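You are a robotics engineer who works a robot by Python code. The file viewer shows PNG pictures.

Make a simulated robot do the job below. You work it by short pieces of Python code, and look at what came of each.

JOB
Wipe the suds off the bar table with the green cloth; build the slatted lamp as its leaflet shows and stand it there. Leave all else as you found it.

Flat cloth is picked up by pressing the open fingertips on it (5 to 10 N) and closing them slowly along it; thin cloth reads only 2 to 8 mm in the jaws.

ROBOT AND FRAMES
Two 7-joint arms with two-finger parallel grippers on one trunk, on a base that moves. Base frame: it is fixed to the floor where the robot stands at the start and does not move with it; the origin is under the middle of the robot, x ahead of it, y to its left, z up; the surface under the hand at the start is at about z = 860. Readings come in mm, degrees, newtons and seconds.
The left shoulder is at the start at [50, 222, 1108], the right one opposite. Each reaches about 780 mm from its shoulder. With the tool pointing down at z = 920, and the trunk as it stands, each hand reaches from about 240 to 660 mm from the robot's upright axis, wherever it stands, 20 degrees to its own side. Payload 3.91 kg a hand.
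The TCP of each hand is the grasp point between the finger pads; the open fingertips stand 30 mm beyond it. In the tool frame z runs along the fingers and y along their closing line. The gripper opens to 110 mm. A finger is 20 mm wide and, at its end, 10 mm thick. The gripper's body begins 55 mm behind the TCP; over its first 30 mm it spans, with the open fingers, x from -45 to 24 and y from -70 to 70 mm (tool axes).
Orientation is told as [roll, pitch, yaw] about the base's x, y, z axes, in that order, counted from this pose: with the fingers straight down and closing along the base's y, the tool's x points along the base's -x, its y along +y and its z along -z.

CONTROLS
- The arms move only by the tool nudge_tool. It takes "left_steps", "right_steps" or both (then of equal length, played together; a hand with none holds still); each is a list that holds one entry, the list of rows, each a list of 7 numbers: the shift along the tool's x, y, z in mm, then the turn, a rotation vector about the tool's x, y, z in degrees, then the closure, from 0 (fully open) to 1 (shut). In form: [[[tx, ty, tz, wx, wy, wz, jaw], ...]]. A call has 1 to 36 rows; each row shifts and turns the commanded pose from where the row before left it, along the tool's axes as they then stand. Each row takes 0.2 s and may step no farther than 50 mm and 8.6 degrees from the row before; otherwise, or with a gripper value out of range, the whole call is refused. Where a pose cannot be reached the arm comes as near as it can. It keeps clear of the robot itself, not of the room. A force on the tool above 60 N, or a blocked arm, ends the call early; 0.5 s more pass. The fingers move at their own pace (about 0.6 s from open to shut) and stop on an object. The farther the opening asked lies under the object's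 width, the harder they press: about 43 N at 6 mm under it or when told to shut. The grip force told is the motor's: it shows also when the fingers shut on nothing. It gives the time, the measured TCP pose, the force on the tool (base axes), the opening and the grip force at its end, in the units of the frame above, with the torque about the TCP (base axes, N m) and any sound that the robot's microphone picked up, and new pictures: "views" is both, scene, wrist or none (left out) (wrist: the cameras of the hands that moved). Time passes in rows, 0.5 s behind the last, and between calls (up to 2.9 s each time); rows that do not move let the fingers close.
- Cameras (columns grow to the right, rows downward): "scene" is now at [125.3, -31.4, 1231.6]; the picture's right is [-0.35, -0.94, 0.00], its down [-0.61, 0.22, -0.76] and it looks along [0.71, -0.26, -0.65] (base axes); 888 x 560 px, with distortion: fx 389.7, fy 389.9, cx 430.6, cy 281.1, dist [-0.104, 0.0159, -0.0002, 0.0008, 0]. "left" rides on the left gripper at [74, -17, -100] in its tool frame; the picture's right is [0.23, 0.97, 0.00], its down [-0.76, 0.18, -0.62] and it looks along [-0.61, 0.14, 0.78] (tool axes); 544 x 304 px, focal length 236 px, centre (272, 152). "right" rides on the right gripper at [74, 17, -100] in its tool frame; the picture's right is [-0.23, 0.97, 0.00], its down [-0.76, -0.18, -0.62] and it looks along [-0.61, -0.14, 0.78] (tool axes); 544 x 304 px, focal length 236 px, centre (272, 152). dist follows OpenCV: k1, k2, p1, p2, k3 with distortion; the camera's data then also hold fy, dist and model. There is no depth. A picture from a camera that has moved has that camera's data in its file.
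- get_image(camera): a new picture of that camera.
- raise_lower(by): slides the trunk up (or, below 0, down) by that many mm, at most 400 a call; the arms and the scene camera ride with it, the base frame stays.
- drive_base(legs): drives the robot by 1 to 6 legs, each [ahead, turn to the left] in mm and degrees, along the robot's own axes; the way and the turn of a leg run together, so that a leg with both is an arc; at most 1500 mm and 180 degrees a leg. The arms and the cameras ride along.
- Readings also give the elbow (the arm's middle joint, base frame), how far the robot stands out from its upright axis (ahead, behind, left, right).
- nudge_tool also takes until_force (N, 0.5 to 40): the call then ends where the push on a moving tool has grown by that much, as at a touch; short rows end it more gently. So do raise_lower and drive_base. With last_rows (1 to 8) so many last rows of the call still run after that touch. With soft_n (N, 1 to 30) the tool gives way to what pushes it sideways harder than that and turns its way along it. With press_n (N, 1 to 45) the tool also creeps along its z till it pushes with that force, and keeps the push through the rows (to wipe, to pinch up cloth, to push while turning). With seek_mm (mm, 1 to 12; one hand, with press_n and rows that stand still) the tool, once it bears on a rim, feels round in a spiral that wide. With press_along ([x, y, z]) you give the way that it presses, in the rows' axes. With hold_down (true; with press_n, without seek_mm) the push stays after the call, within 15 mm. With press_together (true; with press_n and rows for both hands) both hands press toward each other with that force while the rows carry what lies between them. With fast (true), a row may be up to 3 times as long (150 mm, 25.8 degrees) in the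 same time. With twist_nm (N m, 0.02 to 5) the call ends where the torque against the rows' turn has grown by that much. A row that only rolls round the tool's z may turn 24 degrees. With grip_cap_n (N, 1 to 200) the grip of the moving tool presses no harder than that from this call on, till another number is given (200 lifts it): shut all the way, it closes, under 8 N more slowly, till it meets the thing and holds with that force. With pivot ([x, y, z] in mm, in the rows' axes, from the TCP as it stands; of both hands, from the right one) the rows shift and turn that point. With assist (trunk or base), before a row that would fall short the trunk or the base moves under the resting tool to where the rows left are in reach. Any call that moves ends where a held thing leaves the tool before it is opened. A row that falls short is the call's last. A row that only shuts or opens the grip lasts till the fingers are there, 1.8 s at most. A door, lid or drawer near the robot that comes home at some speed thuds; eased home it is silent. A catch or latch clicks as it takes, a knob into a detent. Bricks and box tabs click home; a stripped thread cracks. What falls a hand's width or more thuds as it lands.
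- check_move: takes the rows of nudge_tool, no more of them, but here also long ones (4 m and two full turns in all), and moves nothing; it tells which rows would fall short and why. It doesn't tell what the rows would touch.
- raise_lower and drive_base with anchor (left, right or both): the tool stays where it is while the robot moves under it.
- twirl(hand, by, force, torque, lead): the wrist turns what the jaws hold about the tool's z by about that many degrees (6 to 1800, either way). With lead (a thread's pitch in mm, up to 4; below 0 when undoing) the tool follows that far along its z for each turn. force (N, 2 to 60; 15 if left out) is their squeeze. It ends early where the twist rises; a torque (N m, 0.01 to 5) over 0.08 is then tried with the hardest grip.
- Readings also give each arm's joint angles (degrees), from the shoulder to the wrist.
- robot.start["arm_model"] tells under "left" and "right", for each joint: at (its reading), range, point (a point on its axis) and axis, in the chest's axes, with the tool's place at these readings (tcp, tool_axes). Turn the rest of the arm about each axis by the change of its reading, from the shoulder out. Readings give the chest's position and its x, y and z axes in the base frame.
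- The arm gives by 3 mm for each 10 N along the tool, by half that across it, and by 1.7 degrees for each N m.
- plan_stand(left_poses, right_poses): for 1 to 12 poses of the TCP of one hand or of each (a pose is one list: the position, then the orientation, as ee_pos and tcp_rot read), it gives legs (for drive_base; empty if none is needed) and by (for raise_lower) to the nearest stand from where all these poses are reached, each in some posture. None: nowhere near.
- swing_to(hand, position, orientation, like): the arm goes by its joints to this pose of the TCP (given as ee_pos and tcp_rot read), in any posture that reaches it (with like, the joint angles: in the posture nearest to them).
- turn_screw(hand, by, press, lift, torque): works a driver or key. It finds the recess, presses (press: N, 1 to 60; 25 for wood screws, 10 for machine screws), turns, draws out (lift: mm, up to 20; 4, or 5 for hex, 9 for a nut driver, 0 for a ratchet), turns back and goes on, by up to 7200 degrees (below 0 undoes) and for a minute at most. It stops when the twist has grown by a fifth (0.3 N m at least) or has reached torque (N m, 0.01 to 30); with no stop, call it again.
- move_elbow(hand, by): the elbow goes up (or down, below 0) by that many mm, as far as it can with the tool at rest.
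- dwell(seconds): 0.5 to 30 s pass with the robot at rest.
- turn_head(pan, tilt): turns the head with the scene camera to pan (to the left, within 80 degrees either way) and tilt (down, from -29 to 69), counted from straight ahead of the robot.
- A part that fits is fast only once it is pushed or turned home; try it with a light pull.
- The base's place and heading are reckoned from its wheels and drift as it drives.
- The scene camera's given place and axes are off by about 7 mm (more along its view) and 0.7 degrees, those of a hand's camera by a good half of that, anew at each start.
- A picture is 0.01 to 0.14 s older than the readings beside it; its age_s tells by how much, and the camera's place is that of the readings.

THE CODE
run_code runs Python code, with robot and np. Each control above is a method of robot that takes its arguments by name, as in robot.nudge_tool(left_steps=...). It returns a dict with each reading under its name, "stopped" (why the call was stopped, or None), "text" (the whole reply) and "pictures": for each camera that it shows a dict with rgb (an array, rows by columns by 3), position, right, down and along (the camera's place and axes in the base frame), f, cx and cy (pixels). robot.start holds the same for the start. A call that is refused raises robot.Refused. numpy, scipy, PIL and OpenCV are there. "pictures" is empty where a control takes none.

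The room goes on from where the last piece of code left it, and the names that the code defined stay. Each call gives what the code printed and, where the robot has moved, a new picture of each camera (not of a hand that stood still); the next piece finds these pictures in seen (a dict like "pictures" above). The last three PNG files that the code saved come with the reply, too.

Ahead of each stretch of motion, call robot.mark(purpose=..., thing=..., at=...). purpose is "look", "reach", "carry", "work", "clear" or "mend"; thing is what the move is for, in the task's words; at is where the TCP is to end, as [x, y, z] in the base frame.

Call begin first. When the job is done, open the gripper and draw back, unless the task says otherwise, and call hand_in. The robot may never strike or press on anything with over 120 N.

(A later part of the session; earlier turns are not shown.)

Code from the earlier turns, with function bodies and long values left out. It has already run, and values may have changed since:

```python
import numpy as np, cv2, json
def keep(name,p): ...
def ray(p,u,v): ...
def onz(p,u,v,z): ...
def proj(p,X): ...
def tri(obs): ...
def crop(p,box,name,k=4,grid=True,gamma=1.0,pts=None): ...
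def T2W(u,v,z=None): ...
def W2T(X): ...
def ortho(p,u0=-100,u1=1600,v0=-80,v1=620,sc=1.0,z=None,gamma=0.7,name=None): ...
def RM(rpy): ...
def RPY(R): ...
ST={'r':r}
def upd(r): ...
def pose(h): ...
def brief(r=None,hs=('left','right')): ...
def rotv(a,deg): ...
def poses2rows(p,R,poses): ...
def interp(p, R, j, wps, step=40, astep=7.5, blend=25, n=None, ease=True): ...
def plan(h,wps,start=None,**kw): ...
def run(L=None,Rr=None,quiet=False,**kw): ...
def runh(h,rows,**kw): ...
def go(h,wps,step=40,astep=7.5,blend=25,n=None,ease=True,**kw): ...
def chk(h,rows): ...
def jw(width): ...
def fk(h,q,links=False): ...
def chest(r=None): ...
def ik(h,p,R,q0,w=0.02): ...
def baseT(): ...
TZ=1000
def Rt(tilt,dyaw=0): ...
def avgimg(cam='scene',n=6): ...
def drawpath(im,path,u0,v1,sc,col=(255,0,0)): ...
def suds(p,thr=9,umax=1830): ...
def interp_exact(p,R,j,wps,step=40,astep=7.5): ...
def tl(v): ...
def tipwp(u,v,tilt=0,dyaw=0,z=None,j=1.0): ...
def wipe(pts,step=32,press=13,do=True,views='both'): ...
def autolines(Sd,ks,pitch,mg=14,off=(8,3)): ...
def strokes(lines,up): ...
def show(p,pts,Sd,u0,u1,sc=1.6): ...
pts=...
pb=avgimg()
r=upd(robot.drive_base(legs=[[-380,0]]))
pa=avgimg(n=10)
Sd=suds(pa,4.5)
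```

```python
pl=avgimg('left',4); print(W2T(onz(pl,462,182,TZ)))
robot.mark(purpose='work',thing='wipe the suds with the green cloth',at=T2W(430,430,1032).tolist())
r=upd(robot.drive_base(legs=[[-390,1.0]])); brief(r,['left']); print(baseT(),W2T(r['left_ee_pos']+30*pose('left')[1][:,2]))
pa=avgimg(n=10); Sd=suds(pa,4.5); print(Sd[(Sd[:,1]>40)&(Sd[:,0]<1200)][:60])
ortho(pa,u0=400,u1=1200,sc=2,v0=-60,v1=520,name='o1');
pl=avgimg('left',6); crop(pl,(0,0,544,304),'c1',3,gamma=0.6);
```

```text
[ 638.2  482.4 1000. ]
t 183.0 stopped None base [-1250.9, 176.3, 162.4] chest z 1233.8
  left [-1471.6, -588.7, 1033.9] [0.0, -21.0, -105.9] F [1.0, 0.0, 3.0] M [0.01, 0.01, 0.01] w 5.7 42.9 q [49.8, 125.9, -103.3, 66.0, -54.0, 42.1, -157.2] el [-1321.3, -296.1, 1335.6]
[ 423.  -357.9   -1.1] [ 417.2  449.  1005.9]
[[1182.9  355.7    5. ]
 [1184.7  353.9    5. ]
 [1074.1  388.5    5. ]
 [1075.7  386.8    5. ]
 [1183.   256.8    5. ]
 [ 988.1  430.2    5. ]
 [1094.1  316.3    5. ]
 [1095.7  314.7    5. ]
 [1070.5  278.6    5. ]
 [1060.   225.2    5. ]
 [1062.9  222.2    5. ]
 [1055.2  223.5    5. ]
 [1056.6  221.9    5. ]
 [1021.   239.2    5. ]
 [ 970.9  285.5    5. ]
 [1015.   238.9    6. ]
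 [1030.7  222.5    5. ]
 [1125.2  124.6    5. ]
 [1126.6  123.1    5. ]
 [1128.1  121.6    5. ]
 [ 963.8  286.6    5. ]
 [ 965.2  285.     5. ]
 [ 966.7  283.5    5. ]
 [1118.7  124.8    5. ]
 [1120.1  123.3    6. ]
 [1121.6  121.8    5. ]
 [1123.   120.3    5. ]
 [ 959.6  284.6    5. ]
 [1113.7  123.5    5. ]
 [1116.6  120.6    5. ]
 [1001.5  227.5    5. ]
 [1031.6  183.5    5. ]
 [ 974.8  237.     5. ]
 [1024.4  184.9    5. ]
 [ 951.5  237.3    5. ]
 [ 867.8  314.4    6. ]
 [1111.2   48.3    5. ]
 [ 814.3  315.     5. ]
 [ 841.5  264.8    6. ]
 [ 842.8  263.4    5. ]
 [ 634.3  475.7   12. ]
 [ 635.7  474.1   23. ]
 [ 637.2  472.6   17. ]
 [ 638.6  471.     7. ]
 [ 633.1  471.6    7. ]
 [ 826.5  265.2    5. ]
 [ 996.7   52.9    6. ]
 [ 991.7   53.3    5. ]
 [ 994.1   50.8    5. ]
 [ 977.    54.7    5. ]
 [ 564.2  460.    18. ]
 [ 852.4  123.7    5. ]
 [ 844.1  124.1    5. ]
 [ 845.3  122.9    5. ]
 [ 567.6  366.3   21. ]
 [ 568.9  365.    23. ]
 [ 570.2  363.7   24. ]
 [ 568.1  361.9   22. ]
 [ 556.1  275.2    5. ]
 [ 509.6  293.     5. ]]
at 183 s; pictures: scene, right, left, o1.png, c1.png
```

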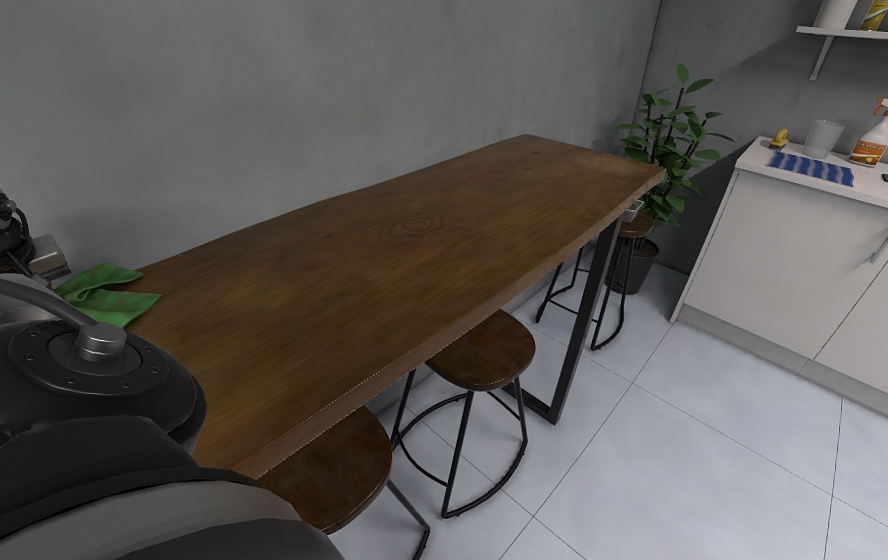

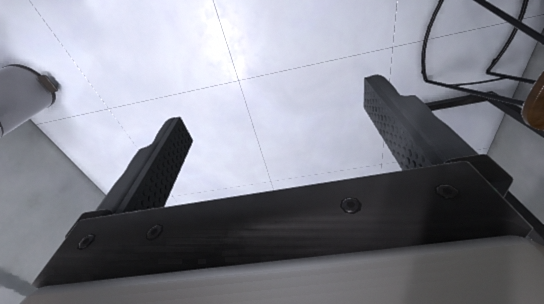

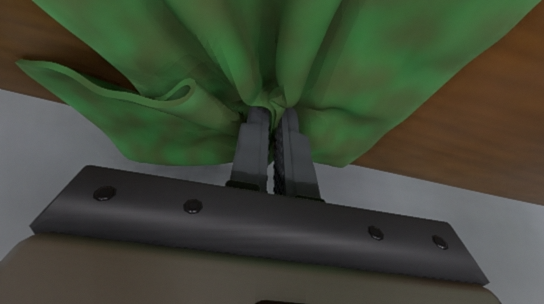

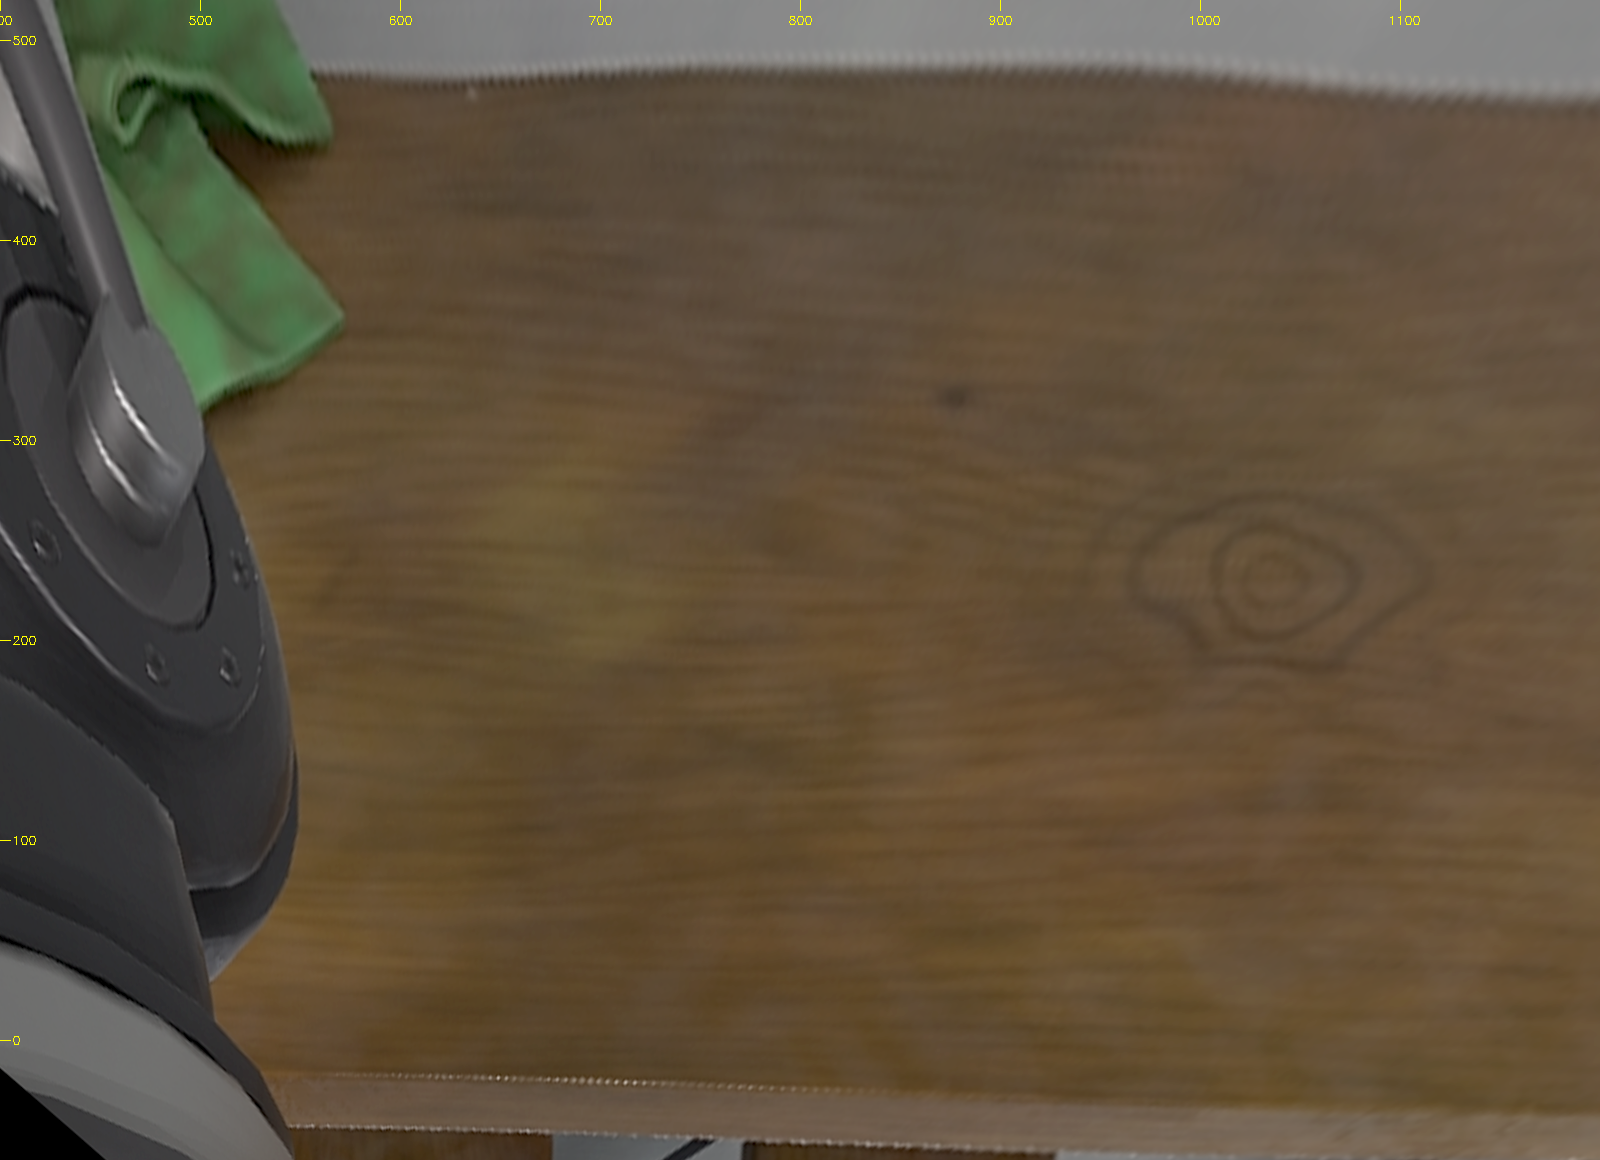

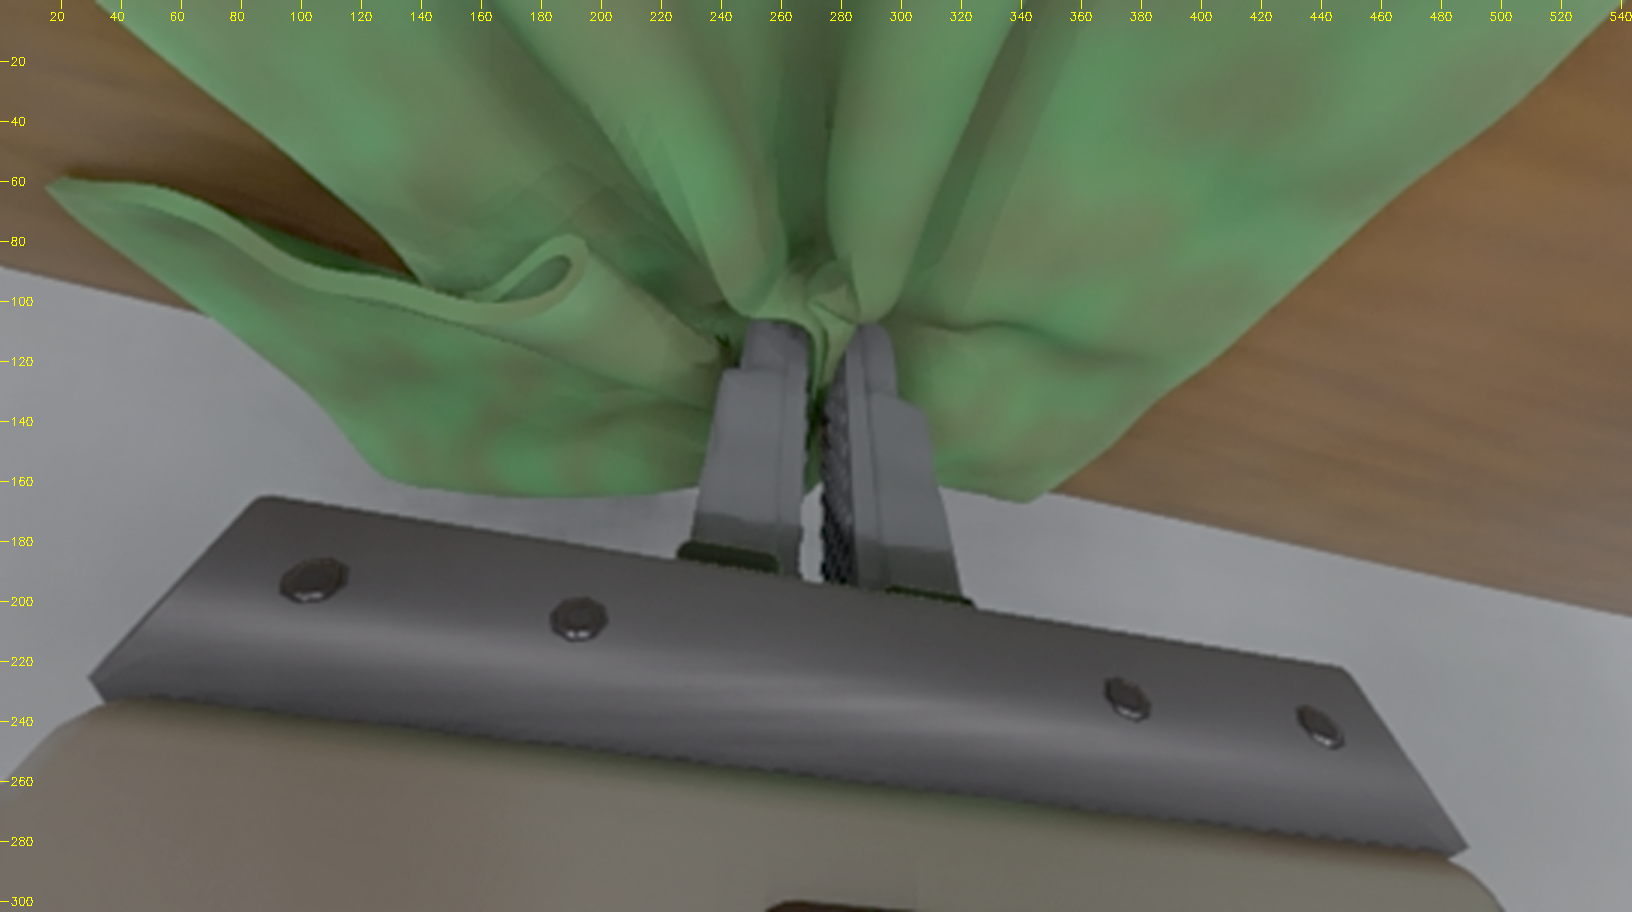

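```python
r=wipe([(560,468),(605,481),(655,482),(630,470),(500,330)],step=22,press=13)
pa=avgimg(n=10); ortho(pa,u0=400,u1=1200,sc=2,v0=-60,v1=520,name='o1');
```

```text
24 rows; dz 1.8 worst 0.01 [  27.3   95.1 -100.4   43.3  -89.9   41.8 -154.1] [  47.   134.9  -48.7   97.8  -55.    61.7 -127.2]
t 188.2 stopped None base [-1250.4, 176.2, 162.4] chest z 1234.9
  left [-1525.0, -464.3, 1031.8] [-1.0, -15.7, -106.3] F [-6.8, -4.7, 27.9] M [-0.16, 0.13, 0.05] w 5.7 42.8 q [33.9, 133.2, -89.8, 95.3, -62.3, 37.1, -132.0] el [-1331.0, -273.6, 1391.5]
  >> left joints allow a turn about the tool's z of: [40.0, -360.0]
[ 504.3  342.3 1002.9]
at 188 s; pictures: scene, left, o1.png
```

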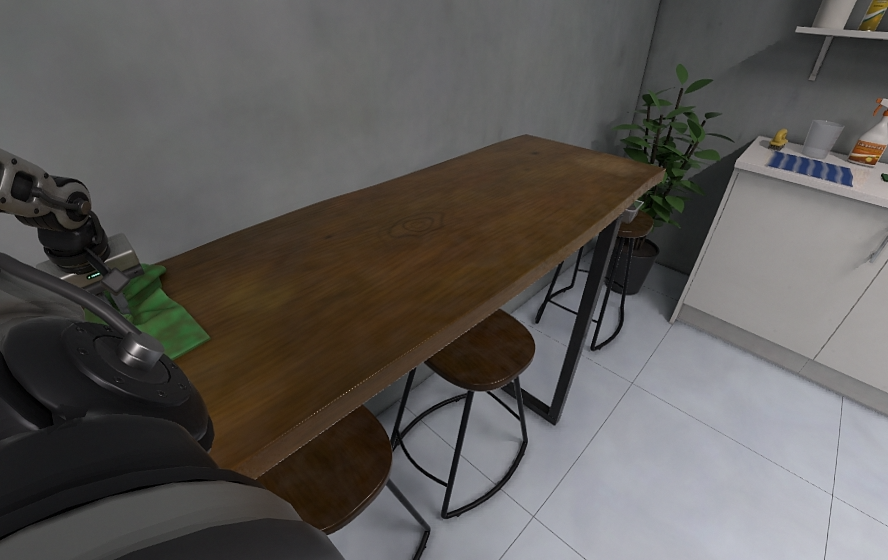

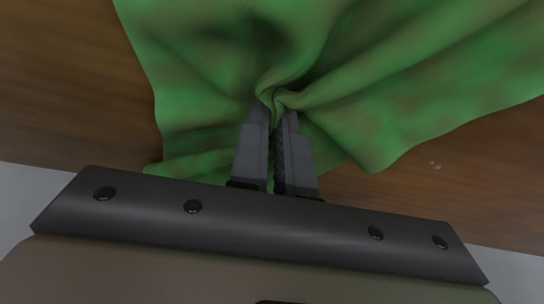

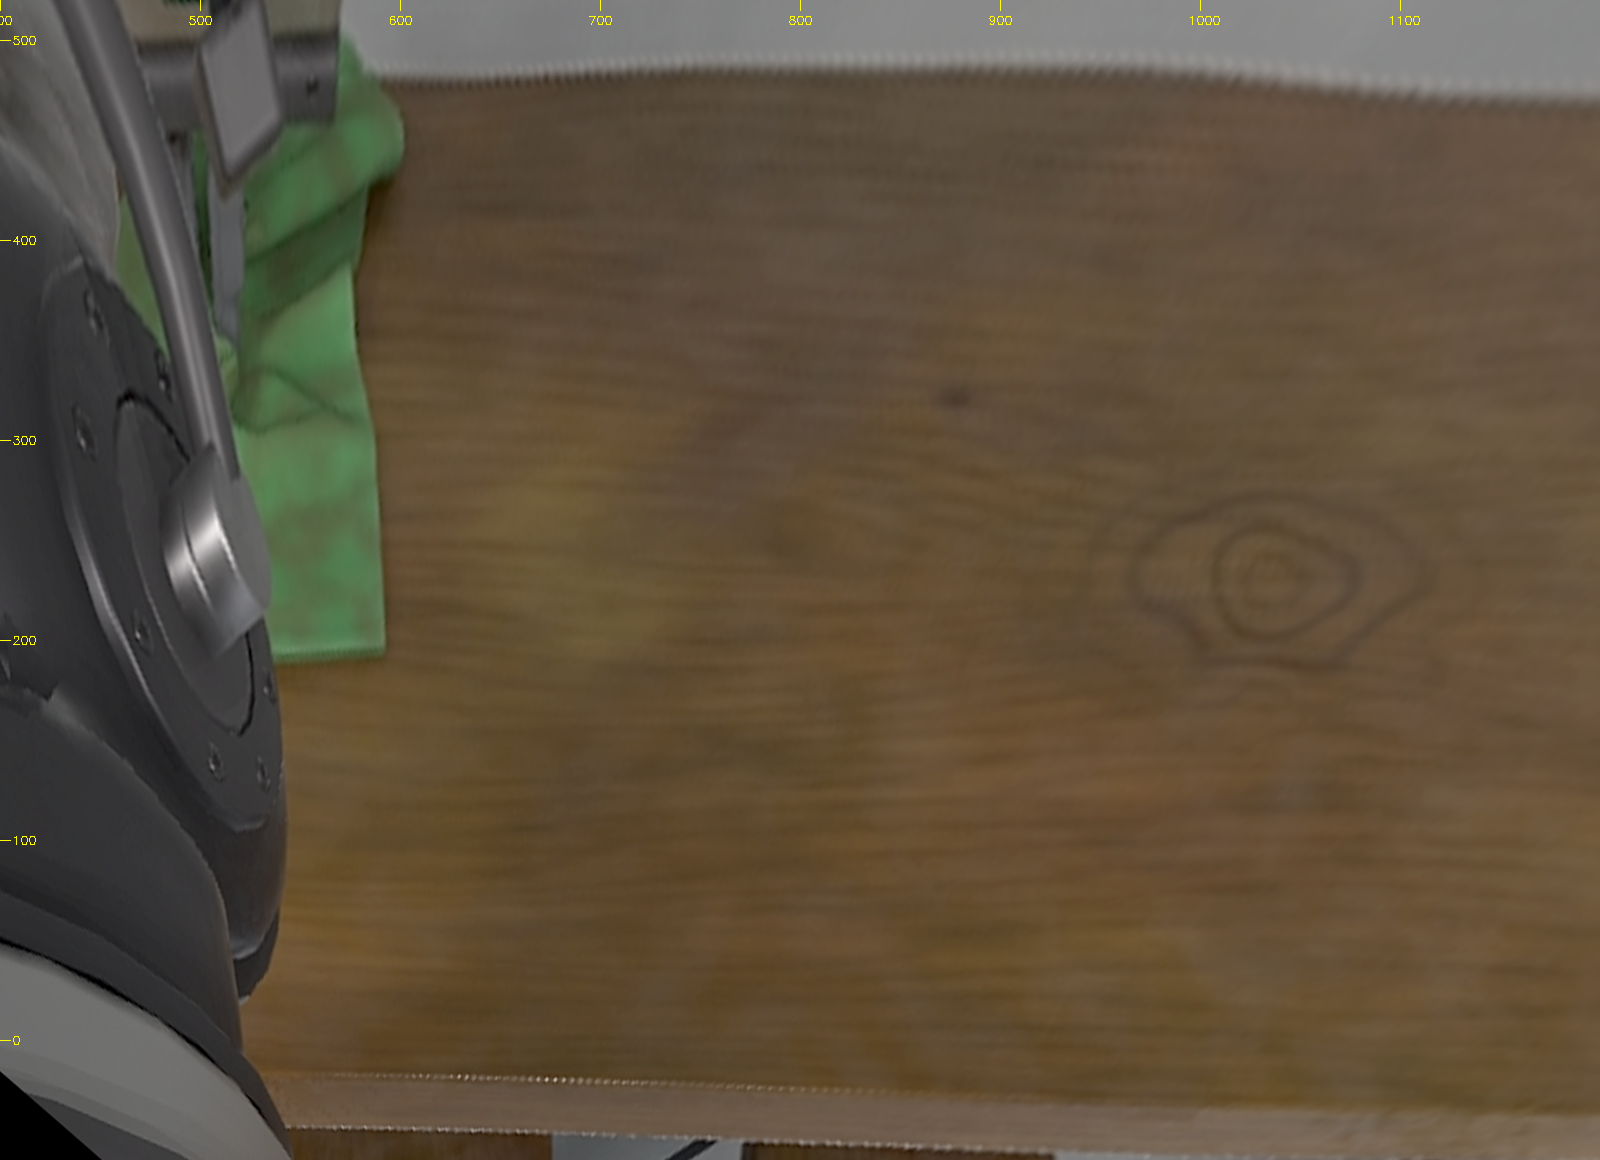

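```python
pl=avgimg('left',4); print(W2T(onz(pl,432,163,TZ)),W2T(onz(pl,438,166,TZ)))
robot.mark(purpose='work',thing='wipe the suds with the green cloth',at=T2W(100,345,1032).tolist())
r=run(L=[[0,0,-1.5,0,0,0,1.]]*3,press_n=8)
r=upd(robot.drive_base(legs=[[-410,1.0]])); brief(r,['left']); print(baseT(),W2T(r['left_ee_pos']+30*pose('left')[1][:,2]))
pa=avgimg(n=10); Sd=suds(pa,6); print(Sd[(Sd[:,1]>40)&(Sd[:,0]<800)][:60])
ortho(pa,u0=-20,u1=780,sc=2,v0=-60,v1=520,name='o1');
```

```text
[ 373.9  359.1 1000. ] [ 366.9  361.1 1000. ]
t 189.3 stopped None base [-1250.4, 176.2, 162.4] chest z 1234.2
  left [-1519.7, -461.3, 1034.1] [-0.3, -14.6, -106.3] F [-1.7, -2.6, 9.2] M [-0.1, 0.04, 0.02] w 5.7 42.8 q [33.9, 133.9, -89.6, 96.2, -61.8, 38.3, -132.3] el [-1330.3, -271.8, 1394.8]
  >> left joints allow a turn about the tool's z of: [40.0, -360.0]
t 192.0 stopped None base [-850.1, 55.3, 162.5] chest z 1234.9
  left [-1118.4, -583.8, 1033.6] [0.0, -14.4, -105.9] F [1.6, -0.6, 9.1] M [0.03, 0.01, -0.02] w 5.7 43.3 q [33.9, 133.9, -89.6, 96.2, -61.8, 38.6, -132.4] el [-931.4, -392.1, 1393.0]
[   4.3 -355.7   -1. ] [  80.   340.7 1004.5]
[[373.4 358.   22. ]
 [374.7 356.5  11. ]
 [363.3 363.1  10. ]
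 [364.7 361.6  27. ]
 [366.  360.2  15. ]
 [371.5 354.4  17. ]
 [372.8 353.    8. ]
 [362.9 358.1  16. ]
 [364.2 356.7  18. ]
 [365.6 355.2   9. ]
 [217.5 428.7  12. ]
 [234.4 259.9  18. ]
 [235.6 258.7  20. ]
 [236.7 257.5   7. ]
 [233.3 257.3  23. ]
 [234.5 256.2  24. ]
 [ 35.3 391.   31. ]
 [ 36.6 389.8  20. ]
 [ 37.9 388.5  15. ]
 [ 39.2 387.3  10. ]
 [122.2 176.9   7. ]
 [121.6 175.1   9. ]
 [122.  172.3   9. ]
 [124.1 146.9   7. ]
 [123.9 142.6  12. ]
 [124.3 140.   10. ]
 [123.7 138.3  11. ]
 [124.7 137.4   9. ]
 [125.2 117.4  10. ]
 [123.2  79.1   8. ]
 [121.8  78.5   8. ]
 [122.7  77.7   8. ]
 [121.2  77.1   7. ]
 [122.1  76.3   9. ]
 [120.7  75.7   7. ]
 [121.6  74.9   9. ]
 [120.2  74.3   7. ]
 [121.   73.5   8. ]
 [119.6  72.9   8. ]
 [119.1  71.6   8. ]
 [118.6  70.2   8. ]
 [118.9  68.    8. ]
 [118.4  66.7   8. ]
 [117.4  64.    8. ]
 [120.2  50.6   7. ]
 [118.5  43.5   8. ]
 [118.   42.2   8. ]
 [117.5  41.    8. ]]
at 192 s; pictures: scene, right, left, o1.png
```

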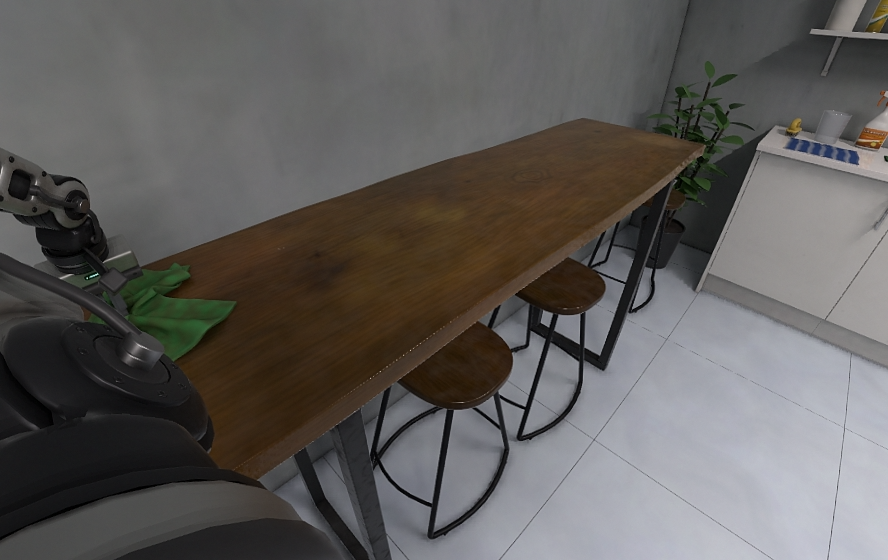

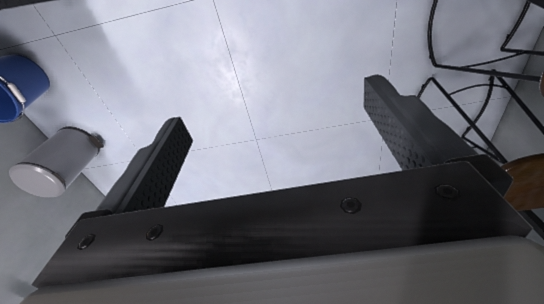

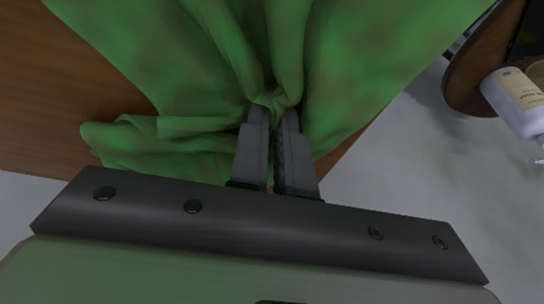

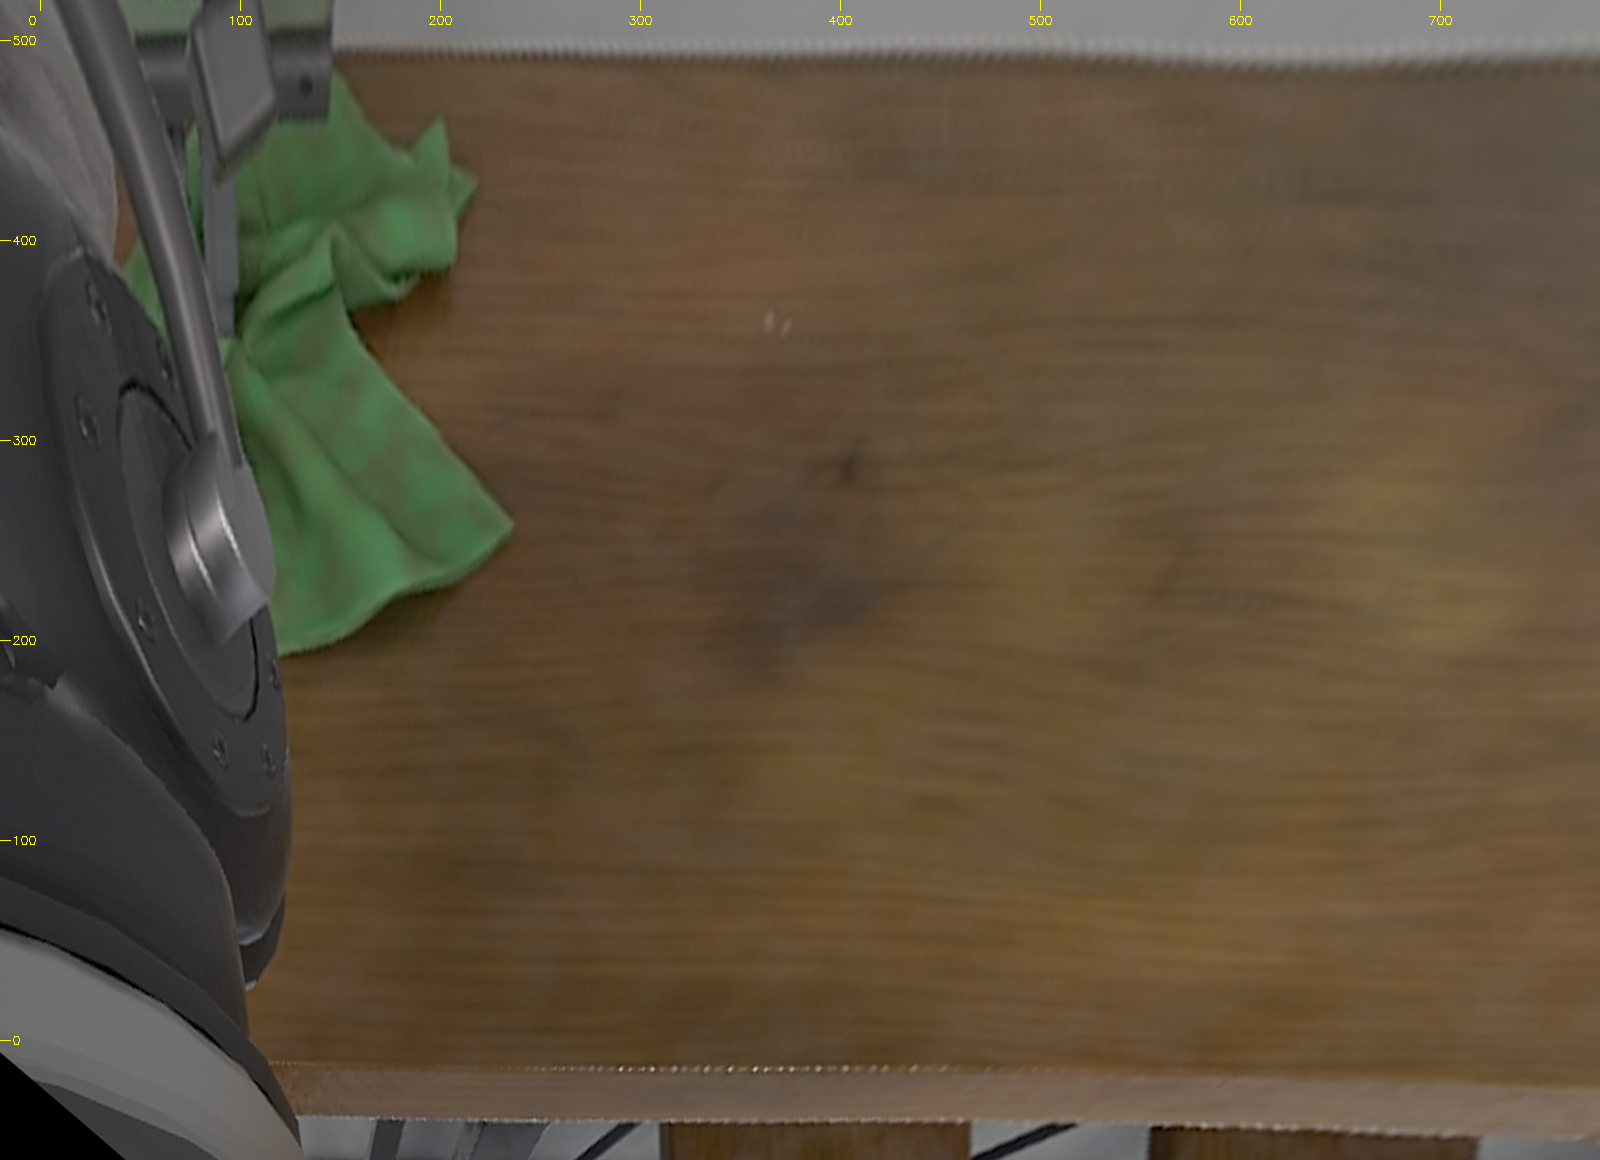

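```python
r=wipe([(320,362),(378,362),(362,335),(290,120)],step=24,press=14)
pa=avgimg(n=10); ortho(pa,u0=-20,u1=780,sc=2,v0=-60,v1=520,name='o1');
```

```text
26 rows; dz 0.8 worst 0.02 [ -43.2  103.1  -85.9   54.6  -83.6   39.5 -129.4] [ 31.4 131.9   7.  116.2 -62.5  65.8 -86. ]
t 197.7 stopped None base [-849.6, 55.1, 162.5] chest z 1235.2
  left [-1262.2, -324.8, 1031.9] [-0.6, -0.7, -106.2] F [-3.0, -4.4, 16.2] M [-0.12, 0.01, 0.0] w 5.7 42.9 q [16.7, 118.7, -42.2, 115.6, -73.1, 58.5, -82.4] el [-1022.6, -406.4, 1363.5]
  >> left joints allow a turn about the tool's z of: [90.0, -290.0]
[ 291.8  126.1 1001.9]
at 198 s; pictures: scene, left, o1.png
```

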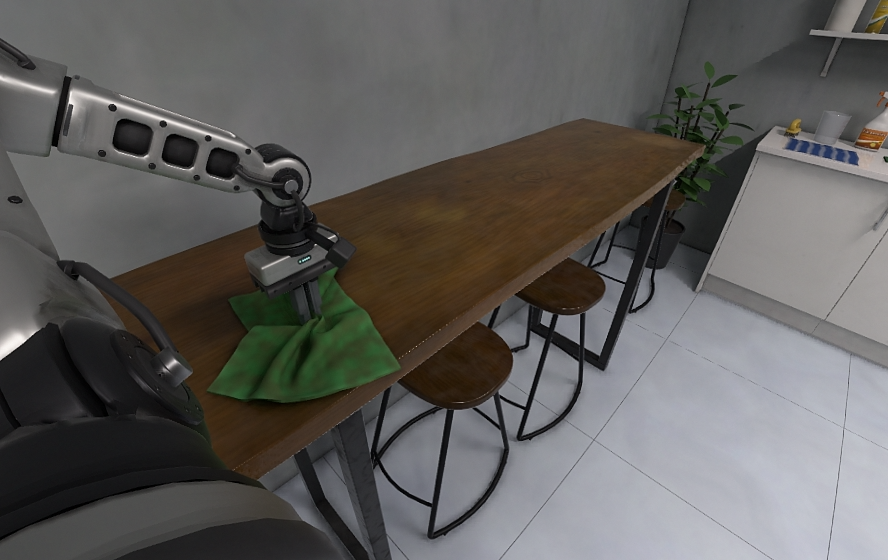

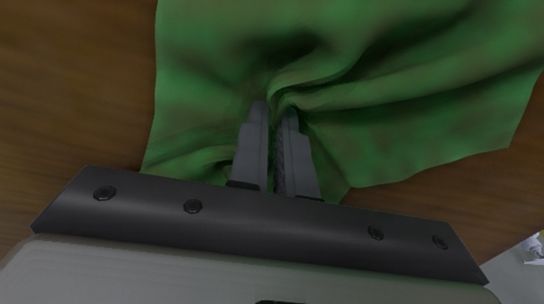

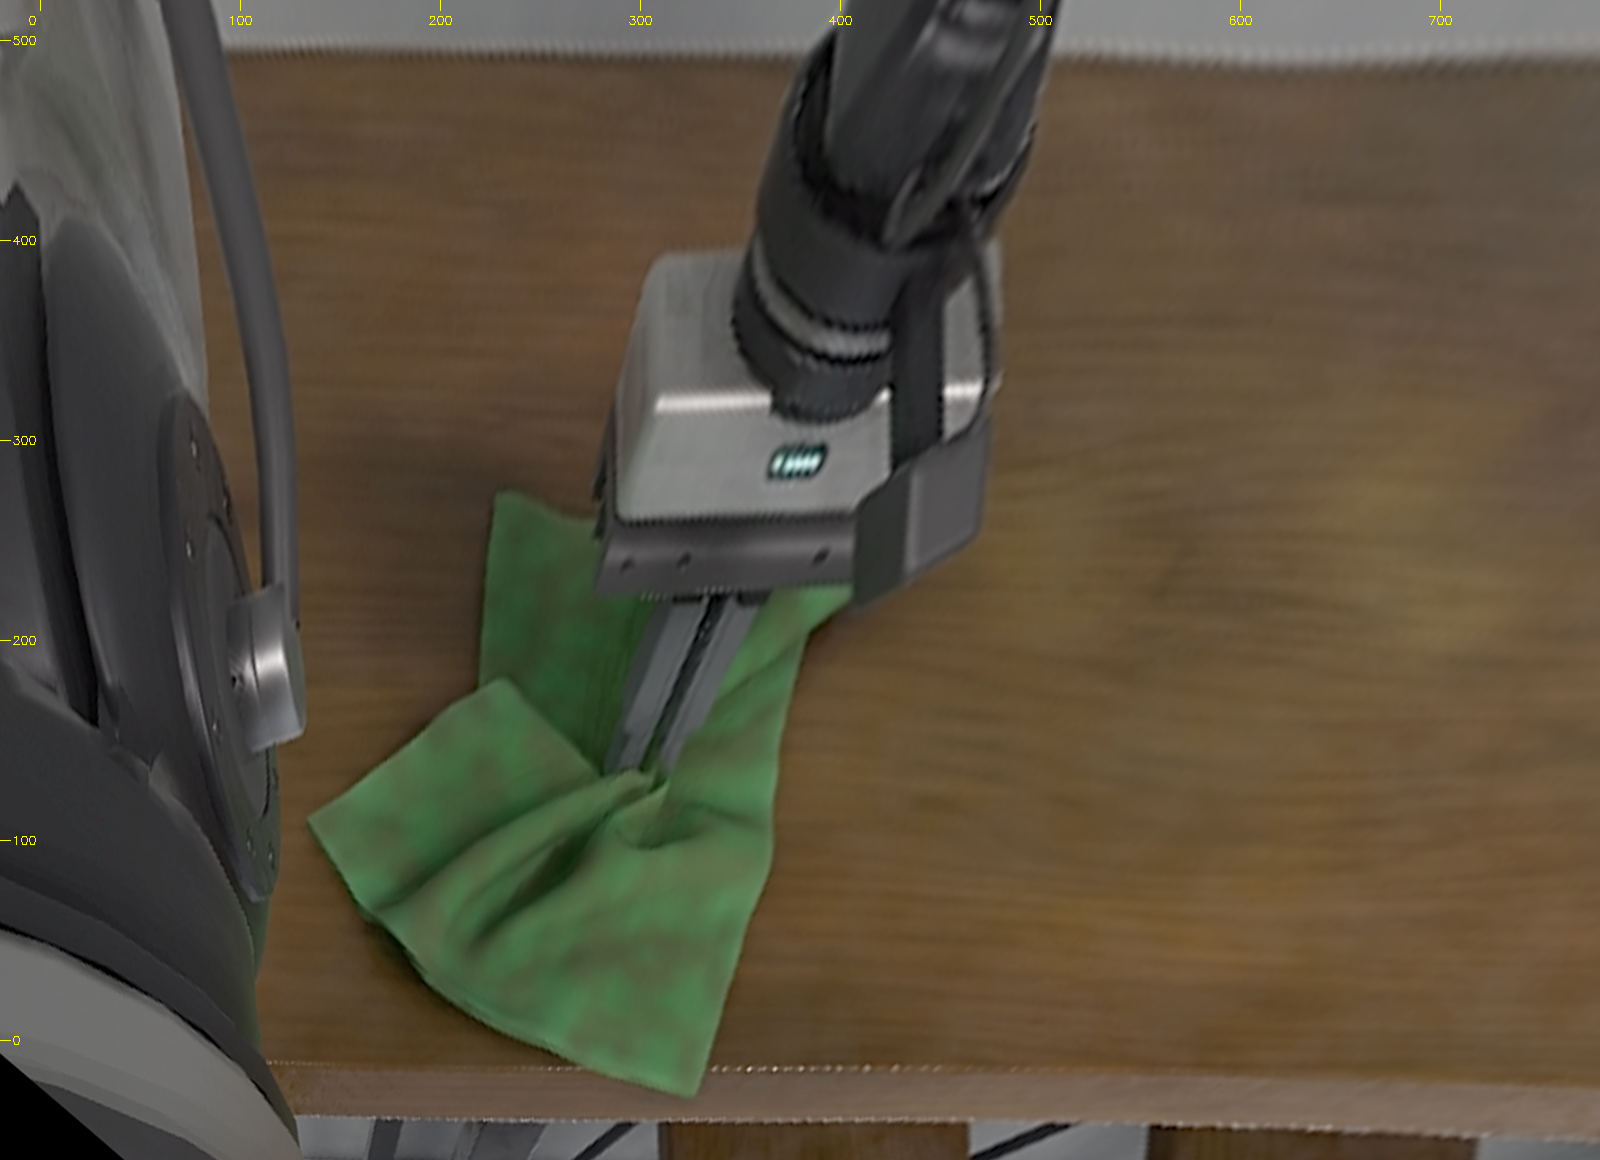

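```python
robot.mark(purpose='carry',thing='green cloth',at=T2W(172,110,1032).tolist())
p,R=pose('left')
rows=poses2rows(p,R,interp_exact(p,R,1.0,[(T2W(174,108,1032.5),Rt(0),1.0)],step=22))
print(chk('left',rows))
r=run(L=rows,press_n=6,views='both'); print(W2T(r['left_ee_pos']))
pa=avgimg(n=4); ortho(pa,u0=-20,u1=780,sc=2,v0=-80,v1=520,name='o1');
```

```text
every row is in reach
t 199.3 stopped None base [-849.6, 55.1, 162.5] chest z 1235.2
  left [-1142.5, -342.5, 1033.2] [0.3, 0.5, -106.8] F [-1.2, 0.7, 4.6] M [0.0, 0.07, 0.0] w 5.7 43.4 q [29.6, 138.1, -68.2, 133.4, -70.6, 45.6, -93.6] el [-935.2, -374.8, 1421.1]
  >> left joints allow a turn about the tool's z of: [80.0, -280.0]
[ 171.7  108.7 1033.2]
at 199 s; pictures: scene, left, o1.png
```

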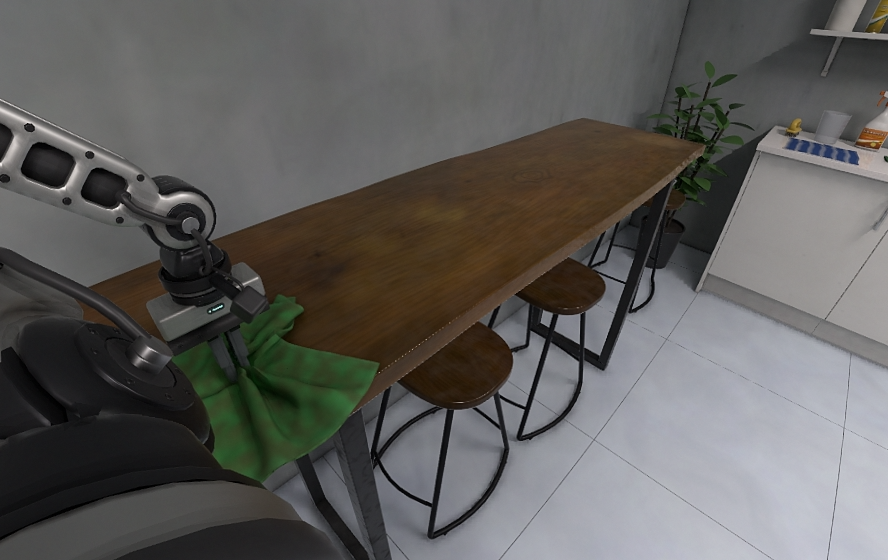

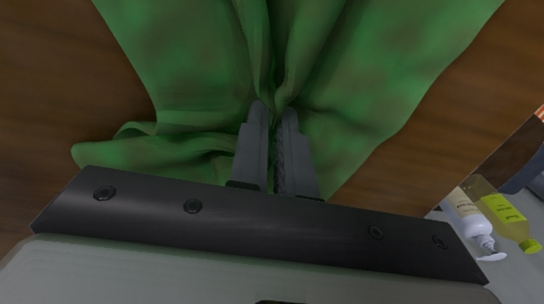

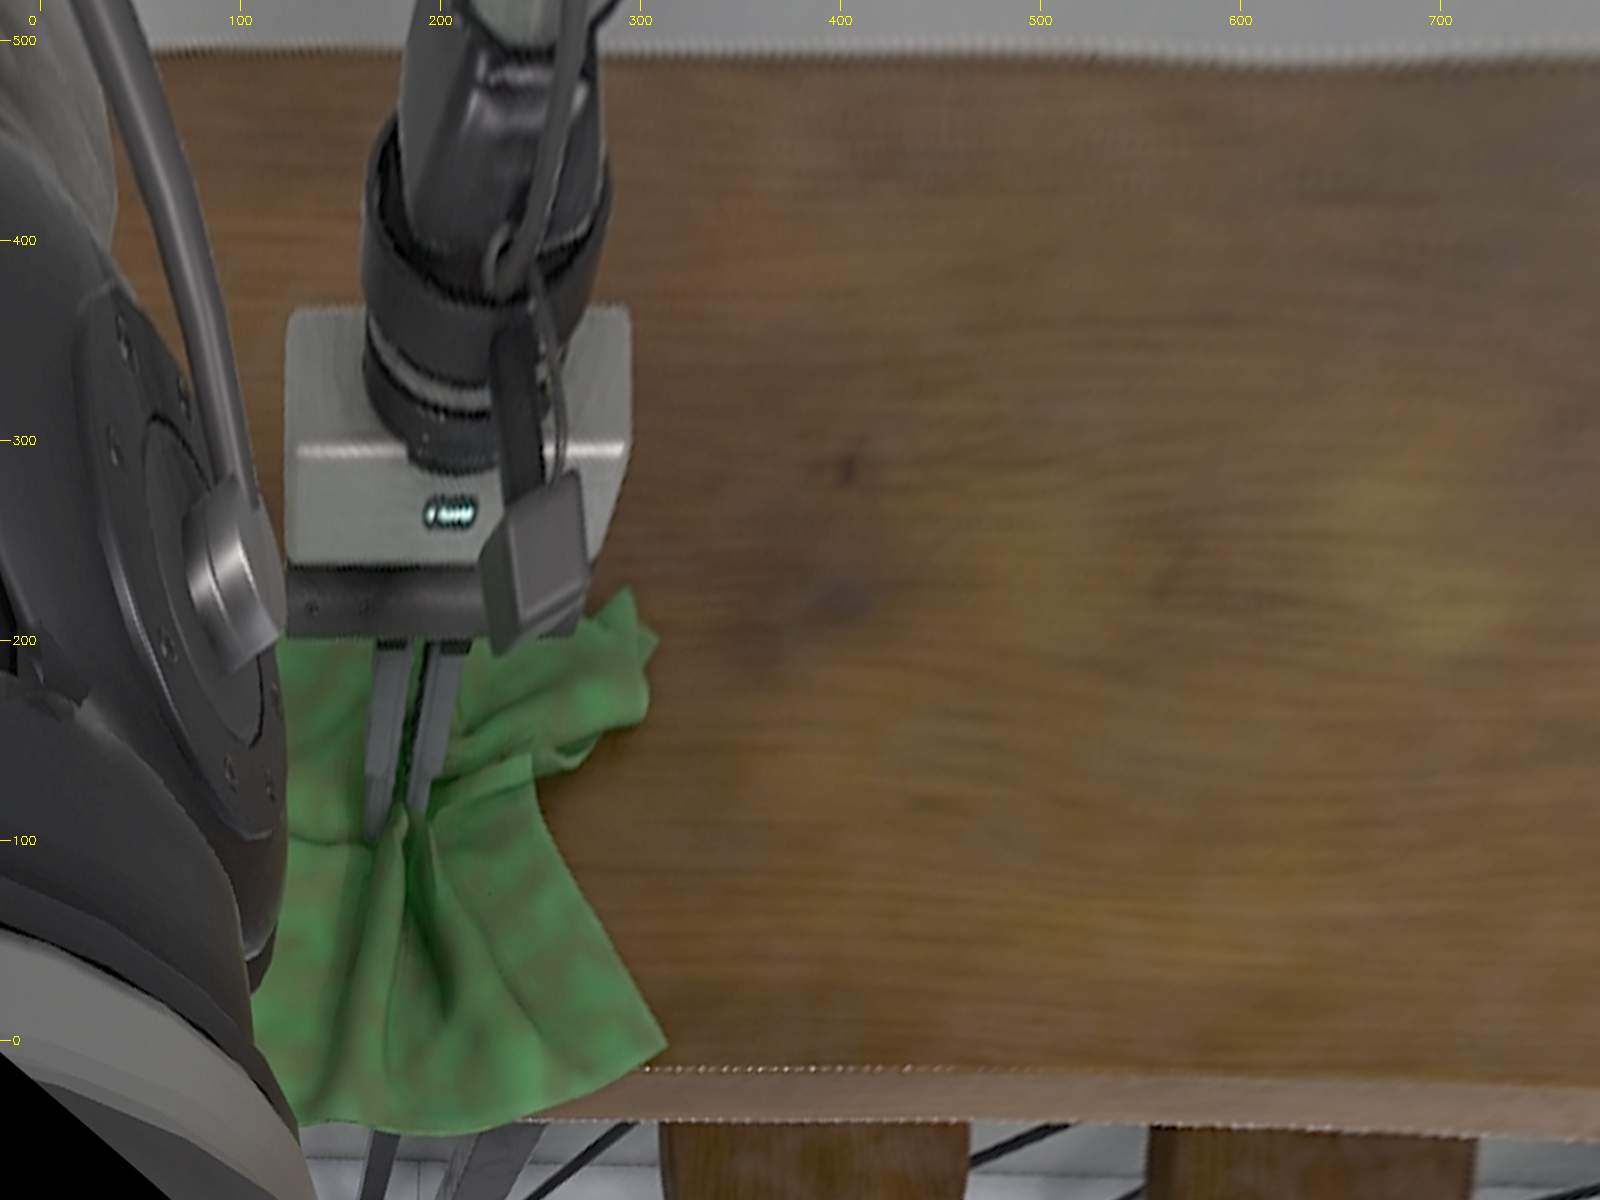

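```python
robot.mark(purpose='clear',thing='green cloth',at=T2W(172,110,1120).tolist())
rows=[[0,0,0,0,0,0,float(j)] for j in np.linspace(0.85,0,7)]+[[0,0,0,0,0,0,0.]]
r=run(L=rows,press_n=4)
def R2W(x,y,z):
    b=ST['r']['robot x, y, heading'];h=np.radians(b[2])
    return np.array([b[0]+x*np.cos(h)-y*np.sin(h),b[1]+x*np.sin(h)+y*np.cos(h),z])
def hd(): return ST['r']['robot x, y, heading'][2]
p,R=pose('left')
rows=plan('left',[(p+[0,0,70],R,0,25),(R2W(340,330,1190),RM([0,0,hd()]),0)],step=45)
print(chk('left',rows))
r=run(L=rows,views='both')
pa=avgimg(n=6); ortho(pa,u0=-20,u1=780,sc=2,v0=-80,v1=520,name='o1');
```

```text
t 211.8 stopped None base [-849.6, 55.1, 162.5] chest z 1235.3
  left [-1142.4, -341.9, 1032.9] [0.2, 0.7, -106.6] F [1.0, -0.5, 4.7] M [0.03, 0.1, -0.03] w 110.0 0.0 q [29.8, 138.1, -68.4, 133.4, -70.6, 45.7, -93.5] el [-935.8, -374.9, 1417.1]
  >> left joints allow a turn about the tool's z of: [80.0, -280.0]
every row is in reach
t 215.6 stopped None base [-849.6, 55.1, 162.5] chest z 1234.8
  left [-1272.5, -155.6, 1188.0] [0.1, 0.4, 162.5] F [0.5, 0.1, -0.1] M [-0.03, 0.0, -0.01] w 110.1 0.0 q [-11.3, 118.4, 25.7, 117.0, -59.4, 88.3, -144.6] el [-1089.3, -377.6, 1378.8]
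  >> left joints allow a turn about the tool's z of: [30.0, -330.0]
at 216 s; pictures: scene, left, o1.png
```

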